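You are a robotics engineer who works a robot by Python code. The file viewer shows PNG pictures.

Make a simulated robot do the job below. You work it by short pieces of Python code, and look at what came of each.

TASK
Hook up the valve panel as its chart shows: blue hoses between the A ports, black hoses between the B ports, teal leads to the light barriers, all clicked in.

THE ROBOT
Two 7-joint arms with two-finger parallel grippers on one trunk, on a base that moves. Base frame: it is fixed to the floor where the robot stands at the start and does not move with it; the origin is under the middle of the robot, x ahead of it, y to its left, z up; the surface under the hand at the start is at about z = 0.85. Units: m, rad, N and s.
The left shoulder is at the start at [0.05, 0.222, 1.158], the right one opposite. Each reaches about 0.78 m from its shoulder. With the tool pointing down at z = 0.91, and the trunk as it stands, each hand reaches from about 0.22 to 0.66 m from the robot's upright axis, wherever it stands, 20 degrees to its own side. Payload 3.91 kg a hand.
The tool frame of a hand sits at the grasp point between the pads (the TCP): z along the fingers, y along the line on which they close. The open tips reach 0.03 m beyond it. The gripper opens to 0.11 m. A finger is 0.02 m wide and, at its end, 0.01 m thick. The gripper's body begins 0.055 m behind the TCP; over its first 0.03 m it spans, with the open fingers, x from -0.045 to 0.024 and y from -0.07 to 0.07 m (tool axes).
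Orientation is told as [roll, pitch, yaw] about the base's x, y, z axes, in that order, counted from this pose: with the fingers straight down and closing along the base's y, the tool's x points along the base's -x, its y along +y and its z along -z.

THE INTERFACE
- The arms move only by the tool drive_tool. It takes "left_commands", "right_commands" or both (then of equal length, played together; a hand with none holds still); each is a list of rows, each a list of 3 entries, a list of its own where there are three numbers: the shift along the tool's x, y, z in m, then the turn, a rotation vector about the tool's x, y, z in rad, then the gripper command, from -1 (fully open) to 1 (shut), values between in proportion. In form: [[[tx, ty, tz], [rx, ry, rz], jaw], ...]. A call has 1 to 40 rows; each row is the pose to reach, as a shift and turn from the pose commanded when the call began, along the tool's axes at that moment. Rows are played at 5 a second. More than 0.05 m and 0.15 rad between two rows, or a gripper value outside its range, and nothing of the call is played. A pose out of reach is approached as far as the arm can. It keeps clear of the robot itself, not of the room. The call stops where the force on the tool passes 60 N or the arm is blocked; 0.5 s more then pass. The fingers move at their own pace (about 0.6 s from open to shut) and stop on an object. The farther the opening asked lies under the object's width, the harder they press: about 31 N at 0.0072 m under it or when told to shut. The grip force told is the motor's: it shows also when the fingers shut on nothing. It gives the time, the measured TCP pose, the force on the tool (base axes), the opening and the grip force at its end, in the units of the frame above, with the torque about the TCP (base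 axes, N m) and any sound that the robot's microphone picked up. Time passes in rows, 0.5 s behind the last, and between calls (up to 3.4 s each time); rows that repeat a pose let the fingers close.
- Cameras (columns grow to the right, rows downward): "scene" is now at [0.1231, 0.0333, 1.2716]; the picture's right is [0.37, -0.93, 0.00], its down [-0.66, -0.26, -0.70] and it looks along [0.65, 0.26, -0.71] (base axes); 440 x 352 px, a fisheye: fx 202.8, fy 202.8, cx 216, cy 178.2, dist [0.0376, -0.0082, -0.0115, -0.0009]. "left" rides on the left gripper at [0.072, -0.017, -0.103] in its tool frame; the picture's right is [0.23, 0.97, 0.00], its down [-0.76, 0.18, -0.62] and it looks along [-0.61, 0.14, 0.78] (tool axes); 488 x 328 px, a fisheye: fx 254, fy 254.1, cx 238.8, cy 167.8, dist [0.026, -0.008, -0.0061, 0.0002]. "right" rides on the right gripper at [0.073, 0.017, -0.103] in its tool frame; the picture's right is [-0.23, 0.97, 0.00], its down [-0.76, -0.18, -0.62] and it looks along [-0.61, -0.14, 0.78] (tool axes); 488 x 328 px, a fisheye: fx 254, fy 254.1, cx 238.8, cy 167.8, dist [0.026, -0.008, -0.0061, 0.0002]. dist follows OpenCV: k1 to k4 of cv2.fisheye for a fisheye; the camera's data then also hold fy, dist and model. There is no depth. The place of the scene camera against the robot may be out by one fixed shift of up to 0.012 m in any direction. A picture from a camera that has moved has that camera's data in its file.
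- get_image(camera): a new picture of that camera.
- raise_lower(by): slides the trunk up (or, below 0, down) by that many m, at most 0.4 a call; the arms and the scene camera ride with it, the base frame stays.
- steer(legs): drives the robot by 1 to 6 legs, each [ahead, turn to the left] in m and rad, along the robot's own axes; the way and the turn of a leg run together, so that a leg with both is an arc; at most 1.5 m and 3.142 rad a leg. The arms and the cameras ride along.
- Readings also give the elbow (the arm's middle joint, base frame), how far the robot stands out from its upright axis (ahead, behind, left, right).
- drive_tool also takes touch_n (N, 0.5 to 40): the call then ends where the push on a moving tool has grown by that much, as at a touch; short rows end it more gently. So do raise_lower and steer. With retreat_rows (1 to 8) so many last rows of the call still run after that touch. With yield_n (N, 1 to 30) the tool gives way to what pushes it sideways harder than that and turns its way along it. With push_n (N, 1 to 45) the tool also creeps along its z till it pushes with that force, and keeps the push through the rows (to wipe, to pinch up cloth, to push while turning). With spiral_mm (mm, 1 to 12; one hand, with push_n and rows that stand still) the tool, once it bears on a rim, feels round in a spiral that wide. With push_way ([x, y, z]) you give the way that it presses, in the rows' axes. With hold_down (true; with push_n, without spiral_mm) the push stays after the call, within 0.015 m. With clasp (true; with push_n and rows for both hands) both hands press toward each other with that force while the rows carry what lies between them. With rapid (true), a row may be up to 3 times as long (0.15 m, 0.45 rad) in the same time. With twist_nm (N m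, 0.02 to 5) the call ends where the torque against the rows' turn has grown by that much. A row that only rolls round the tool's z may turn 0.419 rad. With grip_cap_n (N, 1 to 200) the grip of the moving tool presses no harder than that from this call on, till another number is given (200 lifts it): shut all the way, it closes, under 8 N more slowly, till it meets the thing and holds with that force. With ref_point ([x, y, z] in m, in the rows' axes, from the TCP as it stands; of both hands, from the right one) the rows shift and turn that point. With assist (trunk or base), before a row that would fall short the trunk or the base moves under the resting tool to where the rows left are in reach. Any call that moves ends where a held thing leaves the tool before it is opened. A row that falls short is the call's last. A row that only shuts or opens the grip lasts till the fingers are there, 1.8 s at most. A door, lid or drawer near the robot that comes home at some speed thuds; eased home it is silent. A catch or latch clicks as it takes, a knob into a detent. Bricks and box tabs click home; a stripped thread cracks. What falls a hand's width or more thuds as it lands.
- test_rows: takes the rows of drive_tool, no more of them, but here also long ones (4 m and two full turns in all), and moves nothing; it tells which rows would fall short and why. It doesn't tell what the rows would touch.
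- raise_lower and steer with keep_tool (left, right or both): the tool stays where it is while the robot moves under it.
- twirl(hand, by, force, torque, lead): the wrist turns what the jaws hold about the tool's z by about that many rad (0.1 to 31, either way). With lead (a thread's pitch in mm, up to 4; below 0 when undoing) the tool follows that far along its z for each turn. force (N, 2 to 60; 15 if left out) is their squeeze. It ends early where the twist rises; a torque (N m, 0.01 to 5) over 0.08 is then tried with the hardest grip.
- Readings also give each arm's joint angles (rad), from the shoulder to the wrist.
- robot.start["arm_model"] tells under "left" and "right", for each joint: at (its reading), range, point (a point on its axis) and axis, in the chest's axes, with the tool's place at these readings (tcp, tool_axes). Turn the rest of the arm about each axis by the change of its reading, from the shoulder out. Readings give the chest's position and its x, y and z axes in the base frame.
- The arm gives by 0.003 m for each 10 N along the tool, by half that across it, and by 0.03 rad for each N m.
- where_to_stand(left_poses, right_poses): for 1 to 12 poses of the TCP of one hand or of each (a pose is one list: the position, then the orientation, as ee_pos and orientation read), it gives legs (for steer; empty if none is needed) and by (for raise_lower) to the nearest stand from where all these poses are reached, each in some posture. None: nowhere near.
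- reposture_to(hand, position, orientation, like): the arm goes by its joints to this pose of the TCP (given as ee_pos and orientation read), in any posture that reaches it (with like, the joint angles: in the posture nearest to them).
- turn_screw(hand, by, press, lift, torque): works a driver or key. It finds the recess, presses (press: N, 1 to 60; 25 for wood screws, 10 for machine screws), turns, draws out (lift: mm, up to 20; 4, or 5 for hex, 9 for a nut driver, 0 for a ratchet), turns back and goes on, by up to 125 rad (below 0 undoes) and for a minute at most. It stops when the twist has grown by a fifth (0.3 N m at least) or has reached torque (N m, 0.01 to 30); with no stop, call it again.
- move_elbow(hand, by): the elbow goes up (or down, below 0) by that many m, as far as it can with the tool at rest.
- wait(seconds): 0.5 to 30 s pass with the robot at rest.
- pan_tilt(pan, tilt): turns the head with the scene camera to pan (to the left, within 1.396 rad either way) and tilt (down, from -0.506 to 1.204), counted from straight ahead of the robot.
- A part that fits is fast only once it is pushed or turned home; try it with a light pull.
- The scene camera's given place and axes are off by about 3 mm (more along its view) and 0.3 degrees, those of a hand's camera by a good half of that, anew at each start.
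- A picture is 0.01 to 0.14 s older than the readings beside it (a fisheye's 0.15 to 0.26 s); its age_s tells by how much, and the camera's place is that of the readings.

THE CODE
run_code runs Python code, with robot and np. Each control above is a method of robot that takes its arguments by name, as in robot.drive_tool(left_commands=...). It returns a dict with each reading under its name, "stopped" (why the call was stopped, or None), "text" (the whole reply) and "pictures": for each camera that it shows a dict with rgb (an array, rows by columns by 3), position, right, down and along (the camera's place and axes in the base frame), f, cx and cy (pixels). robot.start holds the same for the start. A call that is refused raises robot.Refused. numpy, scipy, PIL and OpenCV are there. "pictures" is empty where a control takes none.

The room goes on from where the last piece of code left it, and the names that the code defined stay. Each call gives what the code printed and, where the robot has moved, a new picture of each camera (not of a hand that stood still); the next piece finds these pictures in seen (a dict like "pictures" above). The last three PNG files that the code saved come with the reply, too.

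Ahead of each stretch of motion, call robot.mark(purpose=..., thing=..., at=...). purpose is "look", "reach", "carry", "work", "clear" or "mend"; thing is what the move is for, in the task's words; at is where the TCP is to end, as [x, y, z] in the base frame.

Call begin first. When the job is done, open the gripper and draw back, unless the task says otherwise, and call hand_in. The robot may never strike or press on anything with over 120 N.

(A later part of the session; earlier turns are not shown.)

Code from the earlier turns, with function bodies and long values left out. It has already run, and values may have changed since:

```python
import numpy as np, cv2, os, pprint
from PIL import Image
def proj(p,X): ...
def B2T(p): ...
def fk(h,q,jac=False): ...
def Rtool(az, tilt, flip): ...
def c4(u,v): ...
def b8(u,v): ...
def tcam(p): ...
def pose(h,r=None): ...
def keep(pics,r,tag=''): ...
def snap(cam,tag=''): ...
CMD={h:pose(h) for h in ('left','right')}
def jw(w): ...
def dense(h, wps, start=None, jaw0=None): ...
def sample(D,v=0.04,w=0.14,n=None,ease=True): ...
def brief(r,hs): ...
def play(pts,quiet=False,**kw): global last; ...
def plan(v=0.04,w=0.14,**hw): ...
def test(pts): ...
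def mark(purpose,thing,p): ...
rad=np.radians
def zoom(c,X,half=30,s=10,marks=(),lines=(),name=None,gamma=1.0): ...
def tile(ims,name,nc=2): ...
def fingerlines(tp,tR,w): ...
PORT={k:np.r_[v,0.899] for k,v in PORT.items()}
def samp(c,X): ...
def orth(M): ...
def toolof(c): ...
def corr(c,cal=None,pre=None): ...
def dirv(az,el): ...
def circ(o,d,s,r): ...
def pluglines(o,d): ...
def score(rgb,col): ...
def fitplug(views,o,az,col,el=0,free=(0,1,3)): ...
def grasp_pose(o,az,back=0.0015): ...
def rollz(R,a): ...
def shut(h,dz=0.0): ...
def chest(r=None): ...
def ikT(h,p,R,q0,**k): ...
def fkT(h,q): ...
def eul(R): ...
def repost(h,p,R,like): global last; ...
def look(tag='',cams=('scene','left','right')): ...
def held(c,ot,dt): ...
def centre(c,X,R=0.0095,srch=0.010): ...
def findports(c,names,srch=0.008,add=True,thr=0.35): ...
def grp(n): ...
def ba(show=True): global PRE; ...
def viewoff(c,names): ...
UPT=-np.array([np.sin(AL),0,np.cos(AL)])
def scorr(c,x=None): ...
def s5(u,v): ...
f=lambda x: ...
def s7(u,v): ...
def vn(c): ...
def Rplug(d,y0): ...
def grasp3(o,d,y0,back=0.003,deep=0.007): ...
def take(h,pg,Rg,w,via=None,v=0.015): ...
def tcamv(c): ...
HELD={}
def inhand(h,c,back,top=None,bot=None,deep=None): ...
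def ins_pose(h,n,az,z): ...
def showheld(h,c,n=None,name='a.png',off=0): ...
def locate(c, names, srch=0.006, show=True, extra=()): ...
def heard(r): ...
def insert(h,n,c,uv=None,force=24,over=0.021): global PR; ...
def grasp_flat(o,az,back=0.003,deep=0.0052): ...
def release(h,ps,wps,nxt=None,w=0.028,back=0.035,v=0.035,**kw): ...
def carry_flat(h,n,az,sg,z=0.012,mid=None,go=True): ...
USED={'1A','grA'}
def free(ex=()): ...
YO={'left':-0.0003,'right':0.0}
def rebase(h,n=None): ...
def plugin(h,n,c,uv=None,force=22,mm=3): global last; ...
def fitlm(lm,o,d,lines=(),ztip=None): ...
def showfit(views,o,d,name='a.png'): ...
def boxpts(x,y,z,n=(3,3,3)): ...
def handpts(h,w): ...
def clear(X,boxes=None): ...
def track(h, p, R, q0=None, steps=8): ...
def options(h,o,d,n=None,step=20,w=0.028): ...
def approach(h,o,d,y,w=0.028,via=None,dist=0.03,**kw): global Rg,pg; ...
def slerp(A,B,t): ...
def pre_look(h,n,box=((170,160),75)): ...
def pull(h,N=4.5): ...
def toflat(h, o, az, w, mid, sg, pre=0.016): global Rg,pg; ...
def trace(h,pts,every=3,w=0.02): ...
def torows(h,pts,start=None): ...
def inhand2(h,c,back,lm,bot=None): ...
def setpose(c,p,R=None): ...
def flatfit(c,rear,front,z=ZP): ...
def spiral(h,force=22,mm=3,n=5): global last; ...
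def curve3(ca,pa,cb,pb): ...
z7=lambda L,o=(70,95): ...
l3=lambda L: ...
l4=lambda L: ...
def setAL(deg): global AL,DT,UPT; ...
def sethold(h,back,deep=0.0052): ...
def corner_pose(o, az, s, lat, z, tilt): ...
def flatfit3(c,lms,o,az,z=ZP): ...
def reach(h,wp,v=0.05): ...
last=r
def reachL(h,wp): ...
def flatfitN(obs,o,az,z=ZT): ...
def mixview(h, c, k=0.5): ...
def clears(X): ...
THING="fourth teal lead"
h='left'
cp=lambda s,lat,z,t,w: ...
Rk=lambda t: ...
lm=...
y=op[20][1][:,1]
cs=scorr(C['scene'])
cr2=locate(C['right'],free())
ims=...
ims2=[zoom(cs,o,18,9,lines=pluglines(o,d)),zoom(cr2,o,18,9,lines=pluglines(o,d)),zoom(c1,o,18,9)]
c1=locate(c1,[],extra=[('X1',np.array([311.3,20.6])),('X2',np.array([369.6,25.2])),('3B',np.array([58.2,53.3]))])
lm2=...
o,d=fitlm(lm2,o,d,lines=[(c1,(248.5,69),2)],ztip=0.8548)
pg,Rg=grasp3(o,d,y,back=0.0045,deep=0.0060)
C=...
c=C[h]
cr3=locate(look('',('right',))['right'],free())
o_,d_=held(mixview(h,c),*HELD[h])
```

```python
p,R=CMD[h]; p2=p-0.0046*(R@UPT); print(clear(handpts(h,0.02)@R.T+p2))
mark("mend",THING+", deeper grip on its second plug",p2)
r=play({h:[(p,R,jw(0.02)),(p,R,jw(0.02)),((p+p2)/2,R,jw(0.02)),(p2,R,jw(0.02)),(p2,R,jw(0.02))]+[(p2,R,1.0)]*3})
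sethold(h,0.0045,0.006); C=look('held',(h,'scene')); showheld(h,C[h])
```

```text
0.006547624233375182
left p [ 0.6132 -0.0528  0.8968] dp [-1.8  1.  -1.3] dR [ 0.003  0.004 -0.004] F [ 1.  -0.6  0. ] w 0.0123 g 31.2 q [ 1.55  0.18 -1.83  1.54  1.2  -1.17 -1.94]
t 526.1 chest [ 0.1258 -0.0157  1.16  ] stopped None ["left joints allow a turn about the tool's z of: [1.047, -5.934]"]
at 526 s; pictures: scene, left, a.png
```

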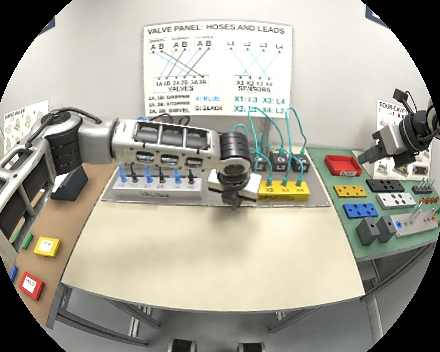

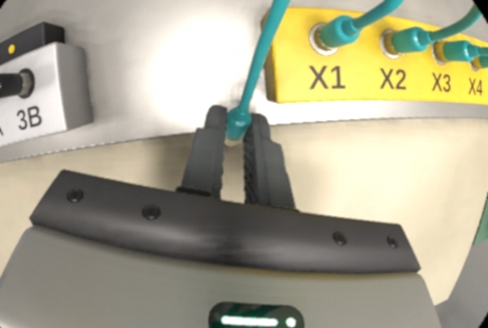

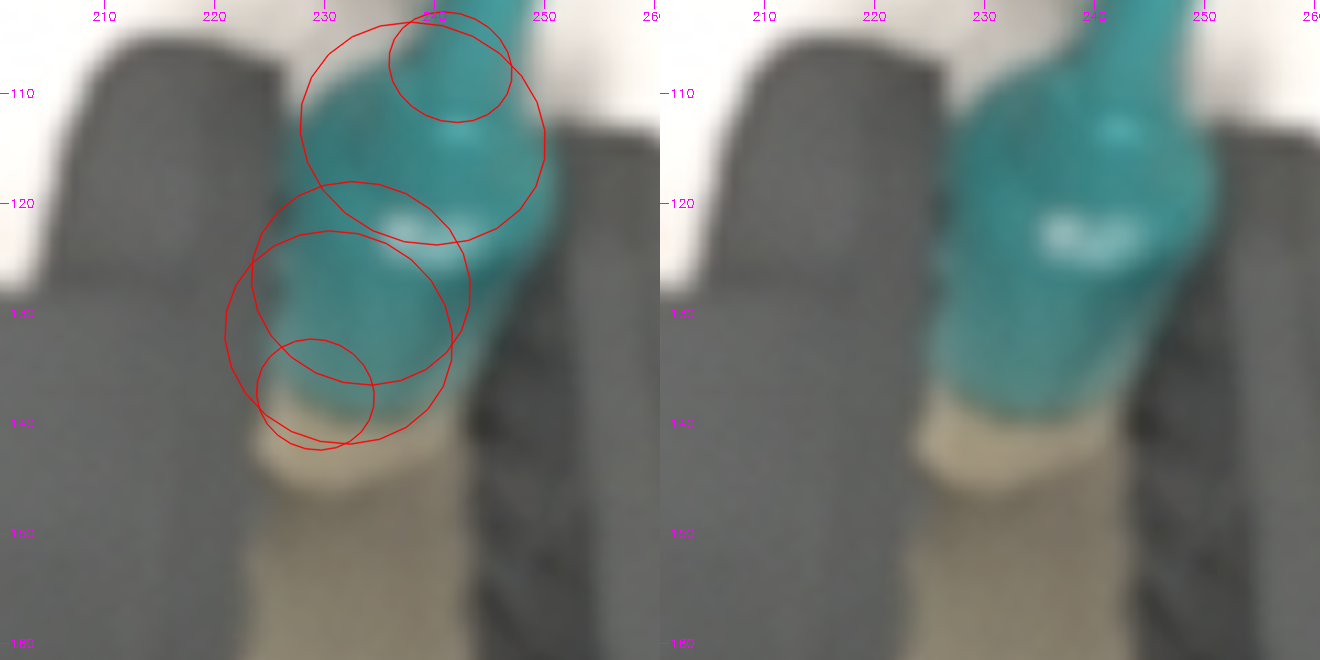

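```python
C=look('held2',('left','right','scene')); c=C['left']; cr3=locate(C['right'],free()); cs=scorr(C['scene'])
inhand2(h,c,0.0045,[(0.027,141.7,0.8),(-0.0095,117.3,1.0)],bot=139.7)
tp,tR=c['tp'],c['tR']; o_,d_=held(c,*HELD[h])
L=pluglines(o_,d_)+fingerlines(tp,tR,0.0123)
Image.fromarray(np.vstack([np.hstack([zoom(cr3,o_,16,16,lines=L,gamma=0.7),zoom(cr3,o_,16,16,gamma=0.7)]),np.hstack([zoom(cs,o_,16,16,lines=L,gamma=0.7),zoom(cs,o_,16,16,gamma=0.7)])])).save('a.png')
print('tip',o_+0.027*d_)
```

```text
located by ['L1'] shift [ 0.7  0.1  0.7  1.3 -1.7 -0.9] res [-0.1 -0.2]
deep 0.0081 tilt -0.026 res [-0.5 -0.7  0.8]
tip [ 0.6089 -0.051   0.8518]
at 526 s; pictures: a.png
```

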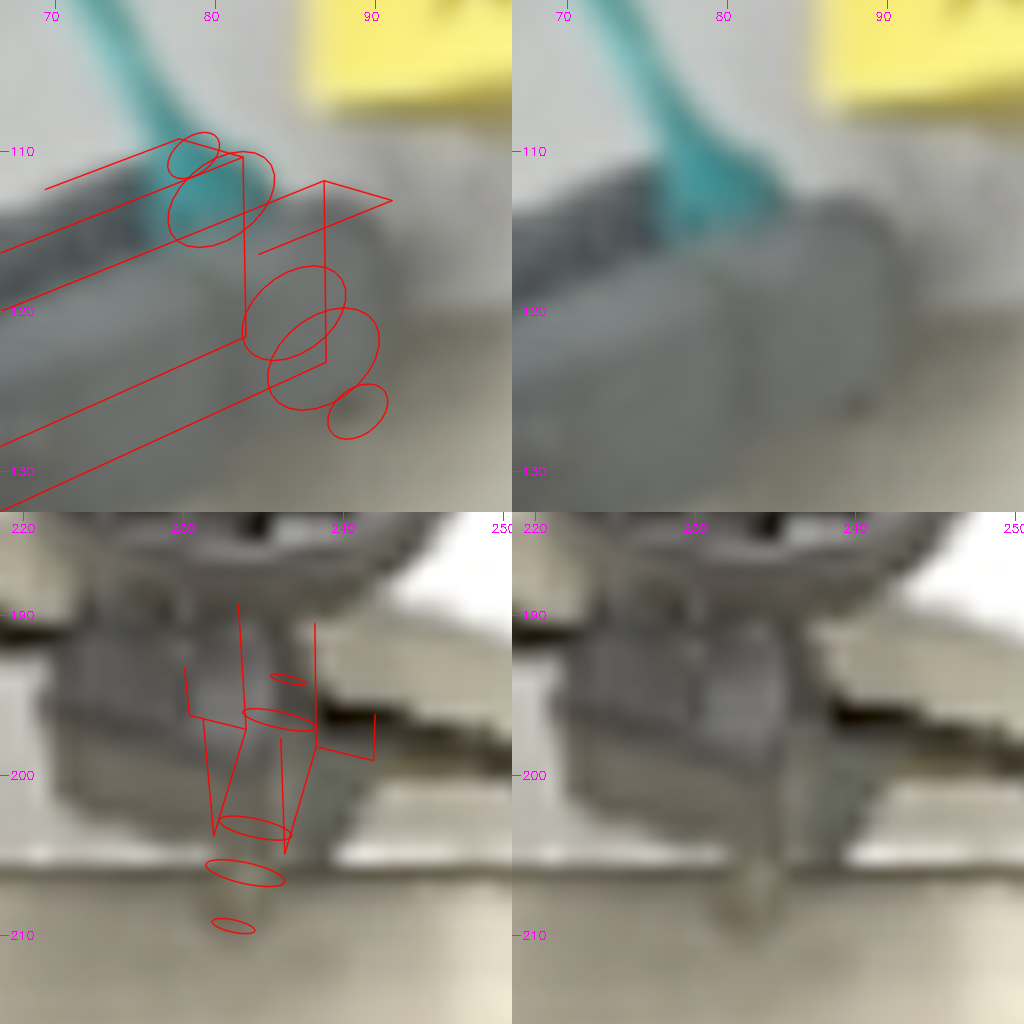

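```python
inhand2(h,c,0.004,[(0.027,141.7,0.8),(-0.0095,117.3,1.0)],bot=139.7)
pg,Rg=CMD[h]; pi_,Ri=ins_pose(h,'L1',rad(-12),0.014); print(pi_, clear(handpts(h,0.024)@Ri.T+pi_-[0,0,0.024]))
wp=[(pg+[-0.008,0.005,0.045],slerp(Rg,Ri,0.2),1),(np.array([0.635,-0.025,1.005]),slerp(Rg,Ri,0.7),1),(np.array([0.725,-0.035,0.995]),Ri,1),(pi_,Ri,1)]
pts=plan(v=0.02,left=wp); t=test(pts); trace(h,pts[h],4)
if 'every row' in t['text']:
    mark("carry",THING+" to L1",pi_); r=play(pts); c=pre_look(h,'L1')
```

```text
deep 0.0084 tilt -0.024 res [-0.5 -0.7  0.8]
[ 0.7777 -0.0545  0.9536] 0.004759335074259408
16 rows: every row is in reach
1 [ 0.612 -0.053  0.909] [ 1.57  0.18 -1.82  1.58  1.18 -1.18 -1.9 ] 0.000 elbow [0.48 0.24 1.16]
5 [ 0.616 -0.035  0.983] [ 1.7   0.3  -1.79  1.82  1.   -1.23 -1.71] 0.000 elbow [0.47 0.27 1.19]
9 [ 0.68  -0.029  1.002] [ 1.67  0.32 -1.82  1.72  0.72 -1.13 -1.65] 0.000 elbow [0.47 0.28 1.18]
13 [ 0.752 -0.043  0.98 ] [ 1.58  0.2  -1.83  1.37  0.63 -0.94 -1.71] 0.000 elbow [0.47 0.24 1.16]
16 [ 0.778 -0.054  0.954] [ 1.51  0.1  -1.83  1.17  0.62 -0.85 -1.75] 0.000 elbow [0.48 0.21 1.14]
left p [ 0.7751 -0.0538  0.9501] dp [-2.6  0.7 -3.5] dR [-0.001  0.002 -0.003] F [ 0.6  0.  -0.6] w 0.0123 g 31.1 q [ 1.52  0.11 -1.86  1.19  0.63 -0.84 -1.72]
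t 529.7 chest [ 0.1266 -0.0179  1.1577] stopped None ["left joints allow a turn about the tool's z of: [1.745, -4.887]"]
no ports seen
at 530 s; pictures: scene, left, a.png
```

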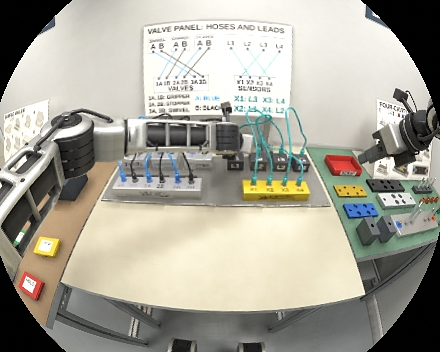

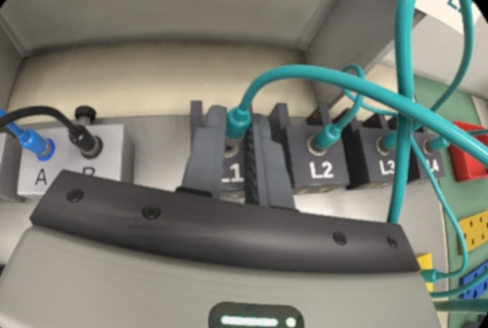

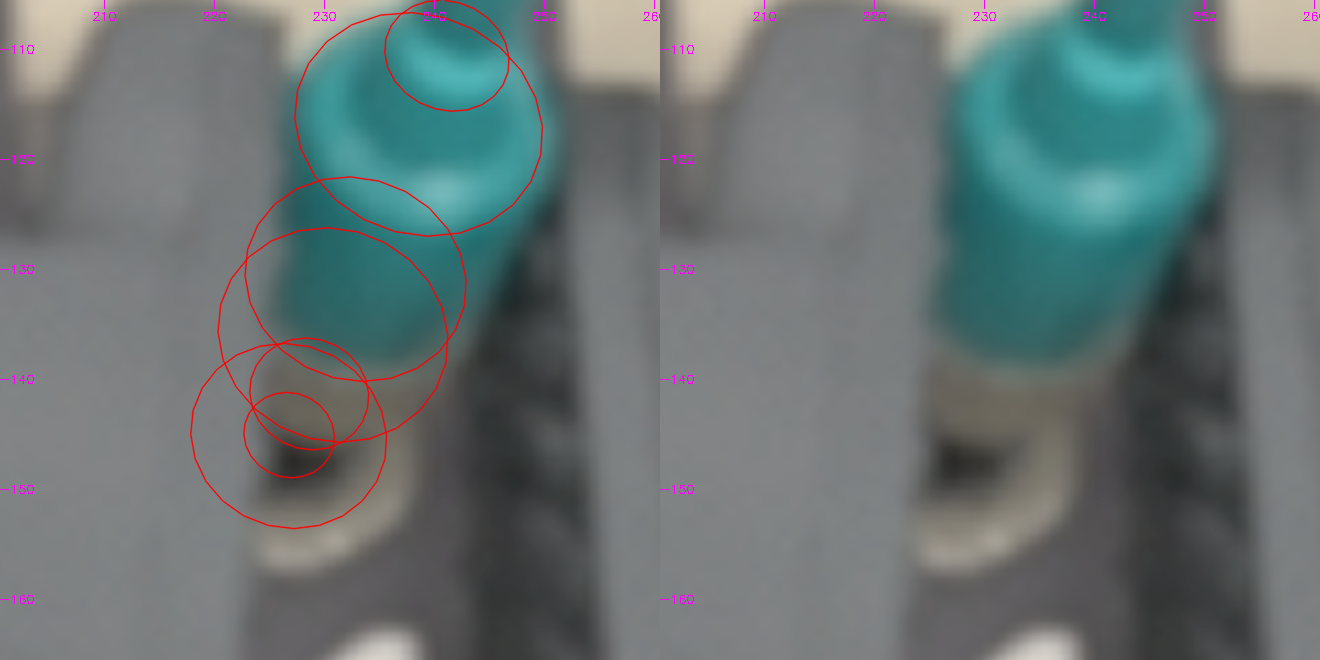

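```python
YO['left']=0.0002
c=locate(mixview(h,c,0.5),[],extra=[('L1',np.array([226.9,146.5]))])
r,c2=plugin(h,'L1',c,uv=(226.9,146.5)); print(heard(r))
if 'snap' in r['text'] or 'click' in r['text']:
    Fz,ps=pull(h)
```

```text
located by ['L1'] shift [ 0.6  0.2  0.2  0.1 -0.2  0. ] res [-0. -0.]
correction [  1.1  -0.6 -13. ] turn [0.001 0.    0.   ]
left p [ 0.7776 -0.0557  0.9244] dp [ -0.1  -1.5 -17.2] dR [ 0.    -0.021  0.001] F [-1.2  0.4  3.4] w 0.0123 g 30.8 q [ 1.46  0.09 -1.87  1.14  0.53 -0.81 -1.67]
t 534.6 chest [ 0.1254 -0.018   1.158 ] stopped stopped in row 5 (left hand): it sank and bears again, or is held from two sides; the commanded pose is now the measured one ["left joints allow a turn about the tool's z of: [1.745, -4.712]", 'the left tool went since the first touch: [-0.0002, -0.0003, -0.0064]', 'heard: snap', 'stopped in row 5 (left hand): it sank and bears again, or is held from two sides; the commanded pose is now the measured one']
no ports seen
tip rel. port [  0.    0.3 -13.8]
['heard: snap']
pull [-2.   1.  -8.2] []
at 536 s; pictures: scene, left
```

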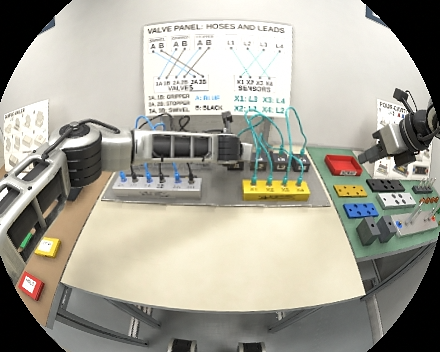

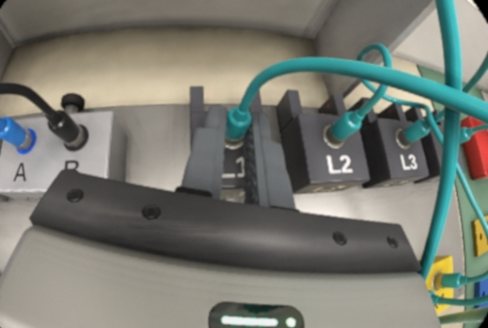

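```python
USED.add('L1'); R=CMD[h][1]
r=release(h,ps,None,w=0.024)
Re=Rtool(0,rad(55),1)
wl=[(ps-0.12*R[:,2]+[0,0.005,0.015],R,jw(0.024)),(np.array([0.585,0.03,1.07]),slerp(R,Re,0.5),jw(0.024)),(np.array([0.56,0.2,1.10]),Re,-1.0)]
pR,RR=CMD['right']; wr=[(np.array([0.56,-0.27,1.10]),Rtool(rad(5),rad(50),1),-1.0)]
pts=plan(v=0.03,left=wl,right=wr); t=test(pts)
if 'every row' in t['text']:
    mark("clear","valve panel",wl[-1][0]); r=play(pts); print(heard(r))
C=look('final',('left','right','scene'))
Image.fromarray(cv2.resize(C['scene']['rgb'][60:230,90:350],None,fx=5,fy=5,interpolation=cv2.INTER_CUBIC)).save('a.png')
Image.fromarray(cv2.resize(C['left']['rgb'],None,fx=2.7,fy=2.7,interpolation=cv2.INTER_CUBIC)).save('b.png')
Image.fromarray(cv2.resize(C['right']['rgb'],None,fx=2.7,fy=2.7,interpolation=cv2.INTER_CUBIC)).save('c.png')
```

```text
released, F [1.  0.2 0. ] []
15 rows: every row is in reach
left p [0.5611 0.2001 1.0972] dp [ 1.1  0.1 -2.8] dR [-0.002 -0.001 -0.004] F [-0.6 -0.   0.8] w 0.1099 g 0.1 q [ 1.88  1.19 -1.69  2.47  0.84 -1.35 -1.75]
right p [ 0.565  -0.2717  1.0953] dp [ 5.  -1.7 -4.7] dR [-0.003  0.015  0.021] F [ 0.4 -0.5 -0.2] w 0.1083 g 0.1 q [ 2.12  1.3  -1.91  2.36 -2.06  1.12  1.08]
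t 540.5 chest [ 0.1262 -0.0165  1.1597] stopped None ["left joints allow a turn about the tool's z of: [1.571, -4.887]", "right joints allow a turn about the tool's z of: [1.92, -4.189]"]
[]
at 541 s; pictures: scene, right, left, a.png, b.png, c.png
```

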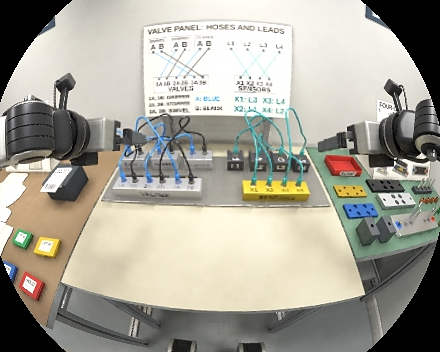

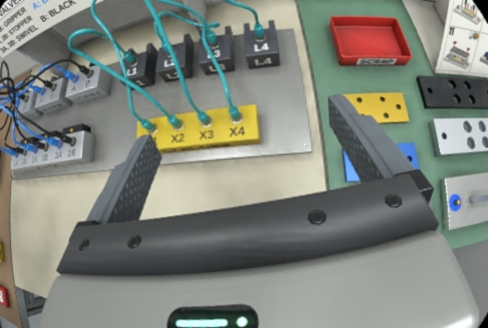

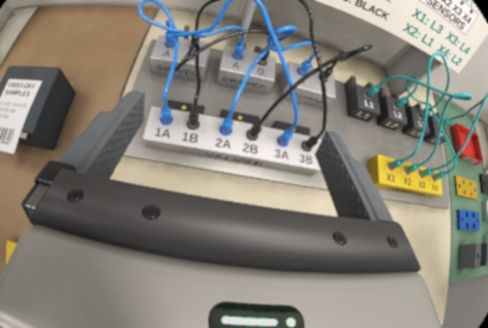

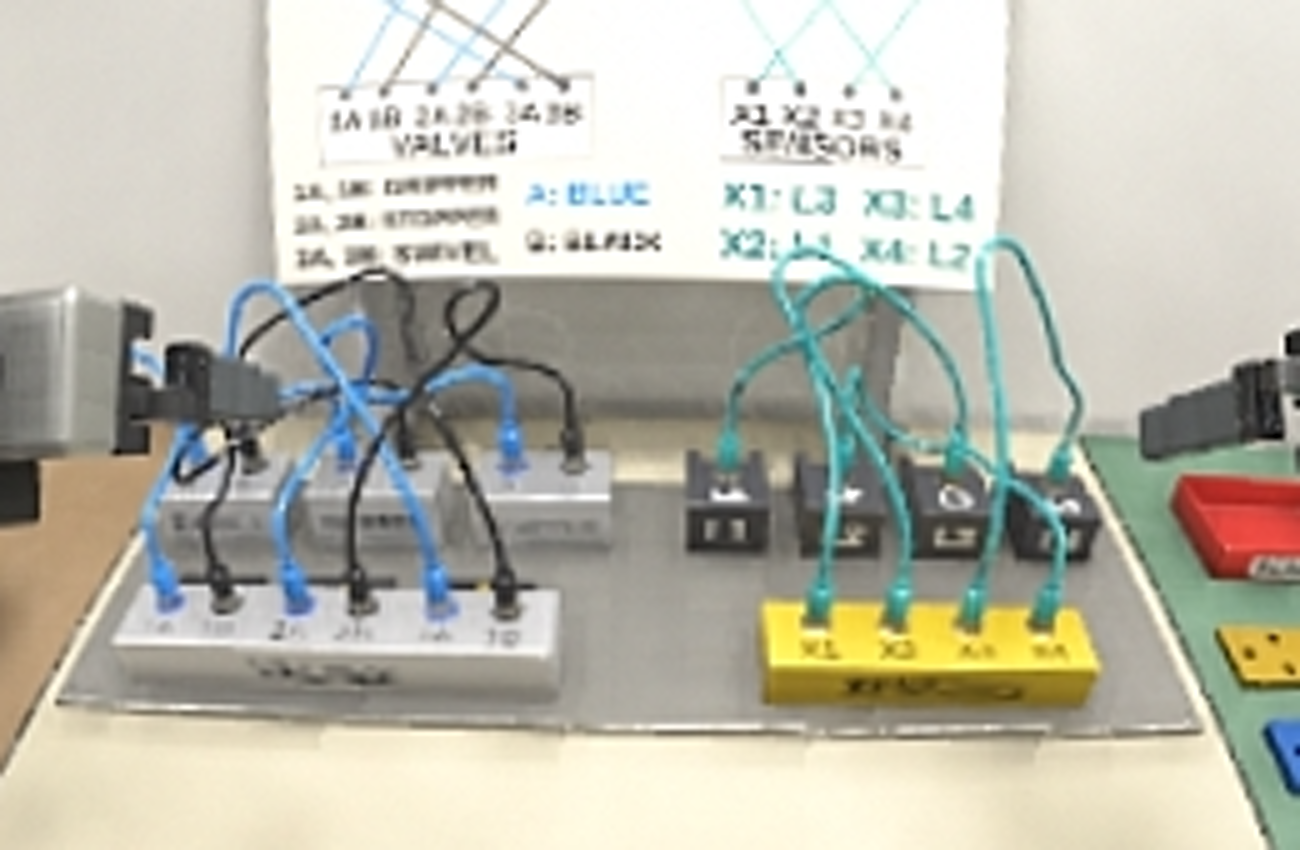

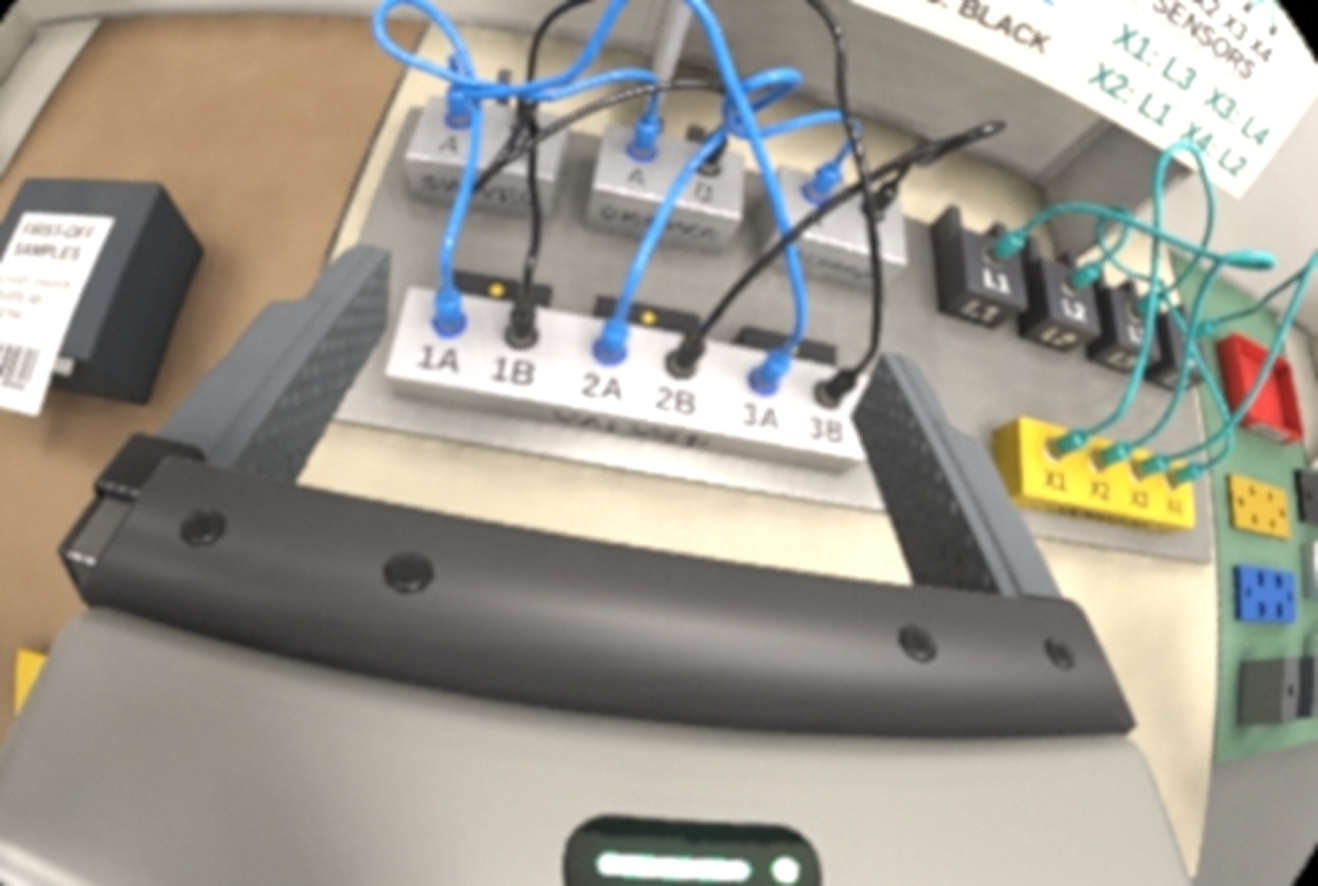

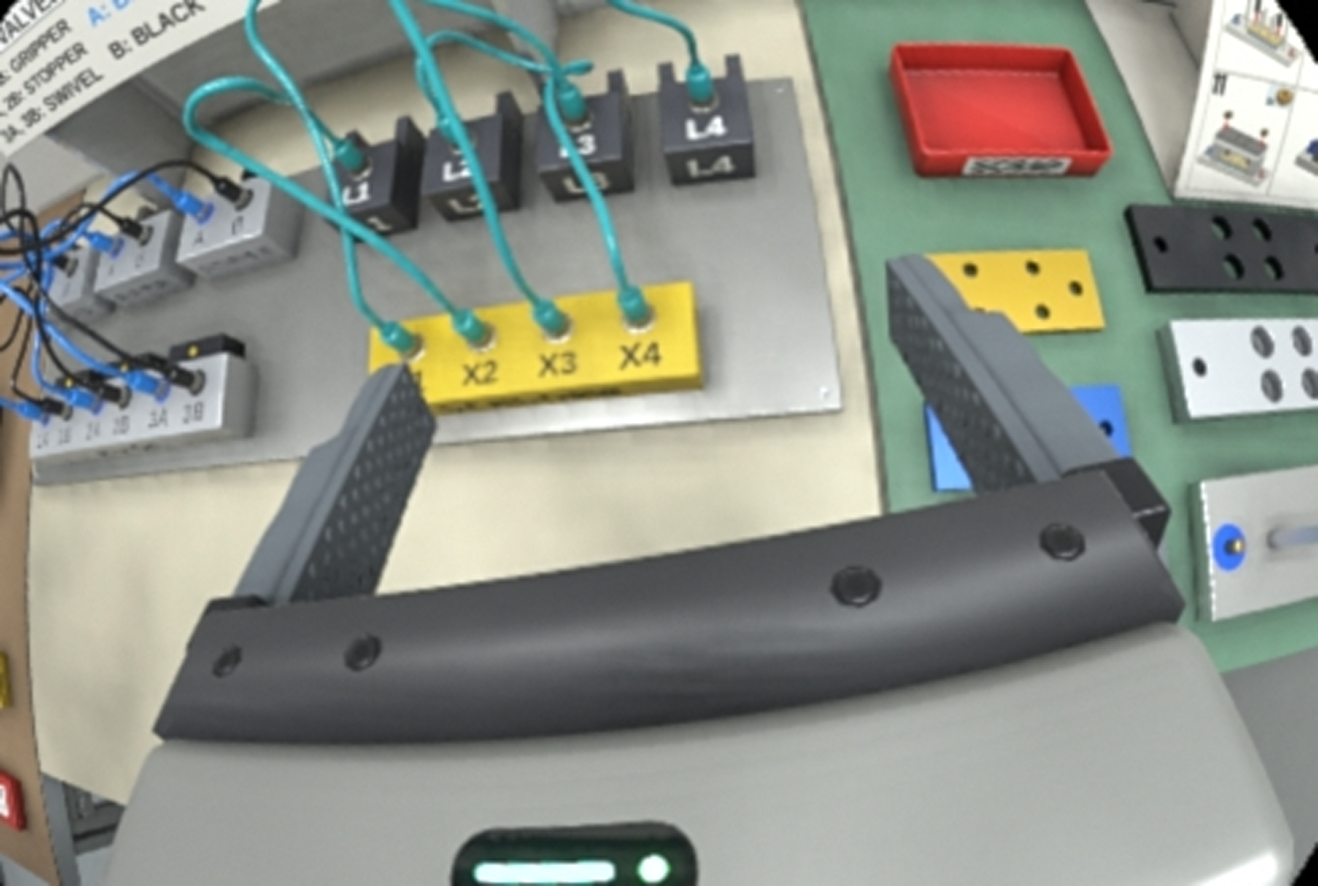

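```python
ims=[]; dz=np.array([0,0,-1.])
cl,cr=mixview('left',C['left']),C['right']
for n in ['1A','1B','2A','2B','3A','3B','swA','swB','grA','grB','stA','stB','X1','X2','X3','X4','L1','L2','L3','L4']:
    cc=cl if (n[0] not in 'XL' and n not in ('stB',)) or n=='L2' else cr
    oo=PORT[n]+[0,0,0.0175]
    im=zoom(cc,oo-[0,0,0.005],14,9,lines=[circ(oo,dz,-0.0095,0.00625),circ(PORT[n],dz,0,0.009)],gamma=0.8); cv2.putText(im,n,(5,245),0,0.7,(255,255,0),2); ims.append(im)
Image.fromarray(np.vstack([np.hstack(ims[i:i+5]) for i in range(0,20,5)])).save('a.png')
for hh in ('left','right'): print(hh,B2T(last[hh+'_contact_force']).round(1))
```

```text
left [-0.6 -0.   0.8]
right [ 0.4 -0.5 -0.2]
at 541 s; pictures: a.png
```

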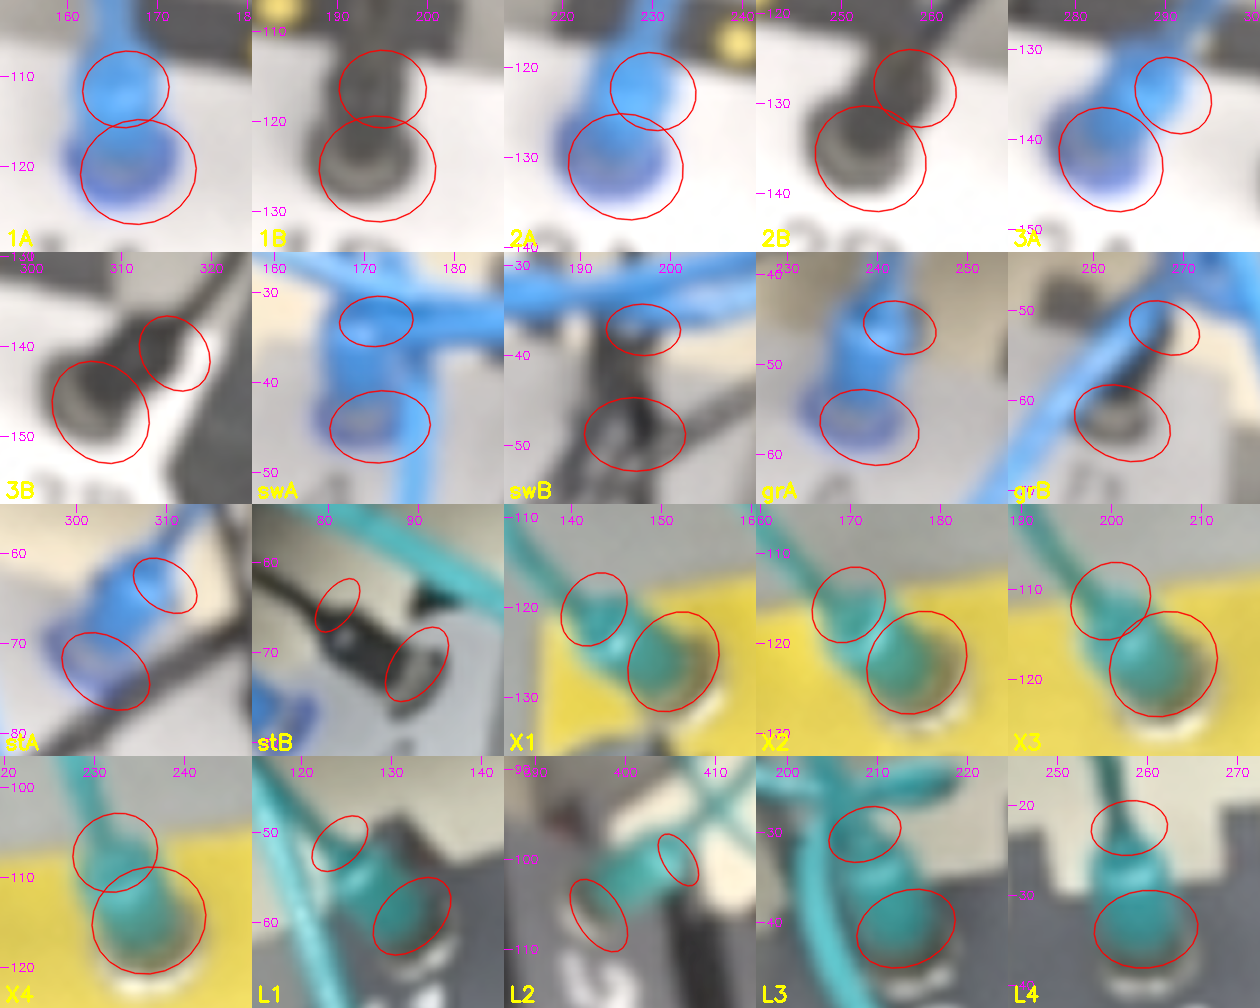

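Request:
hand_in()

```text
Handed in.
```

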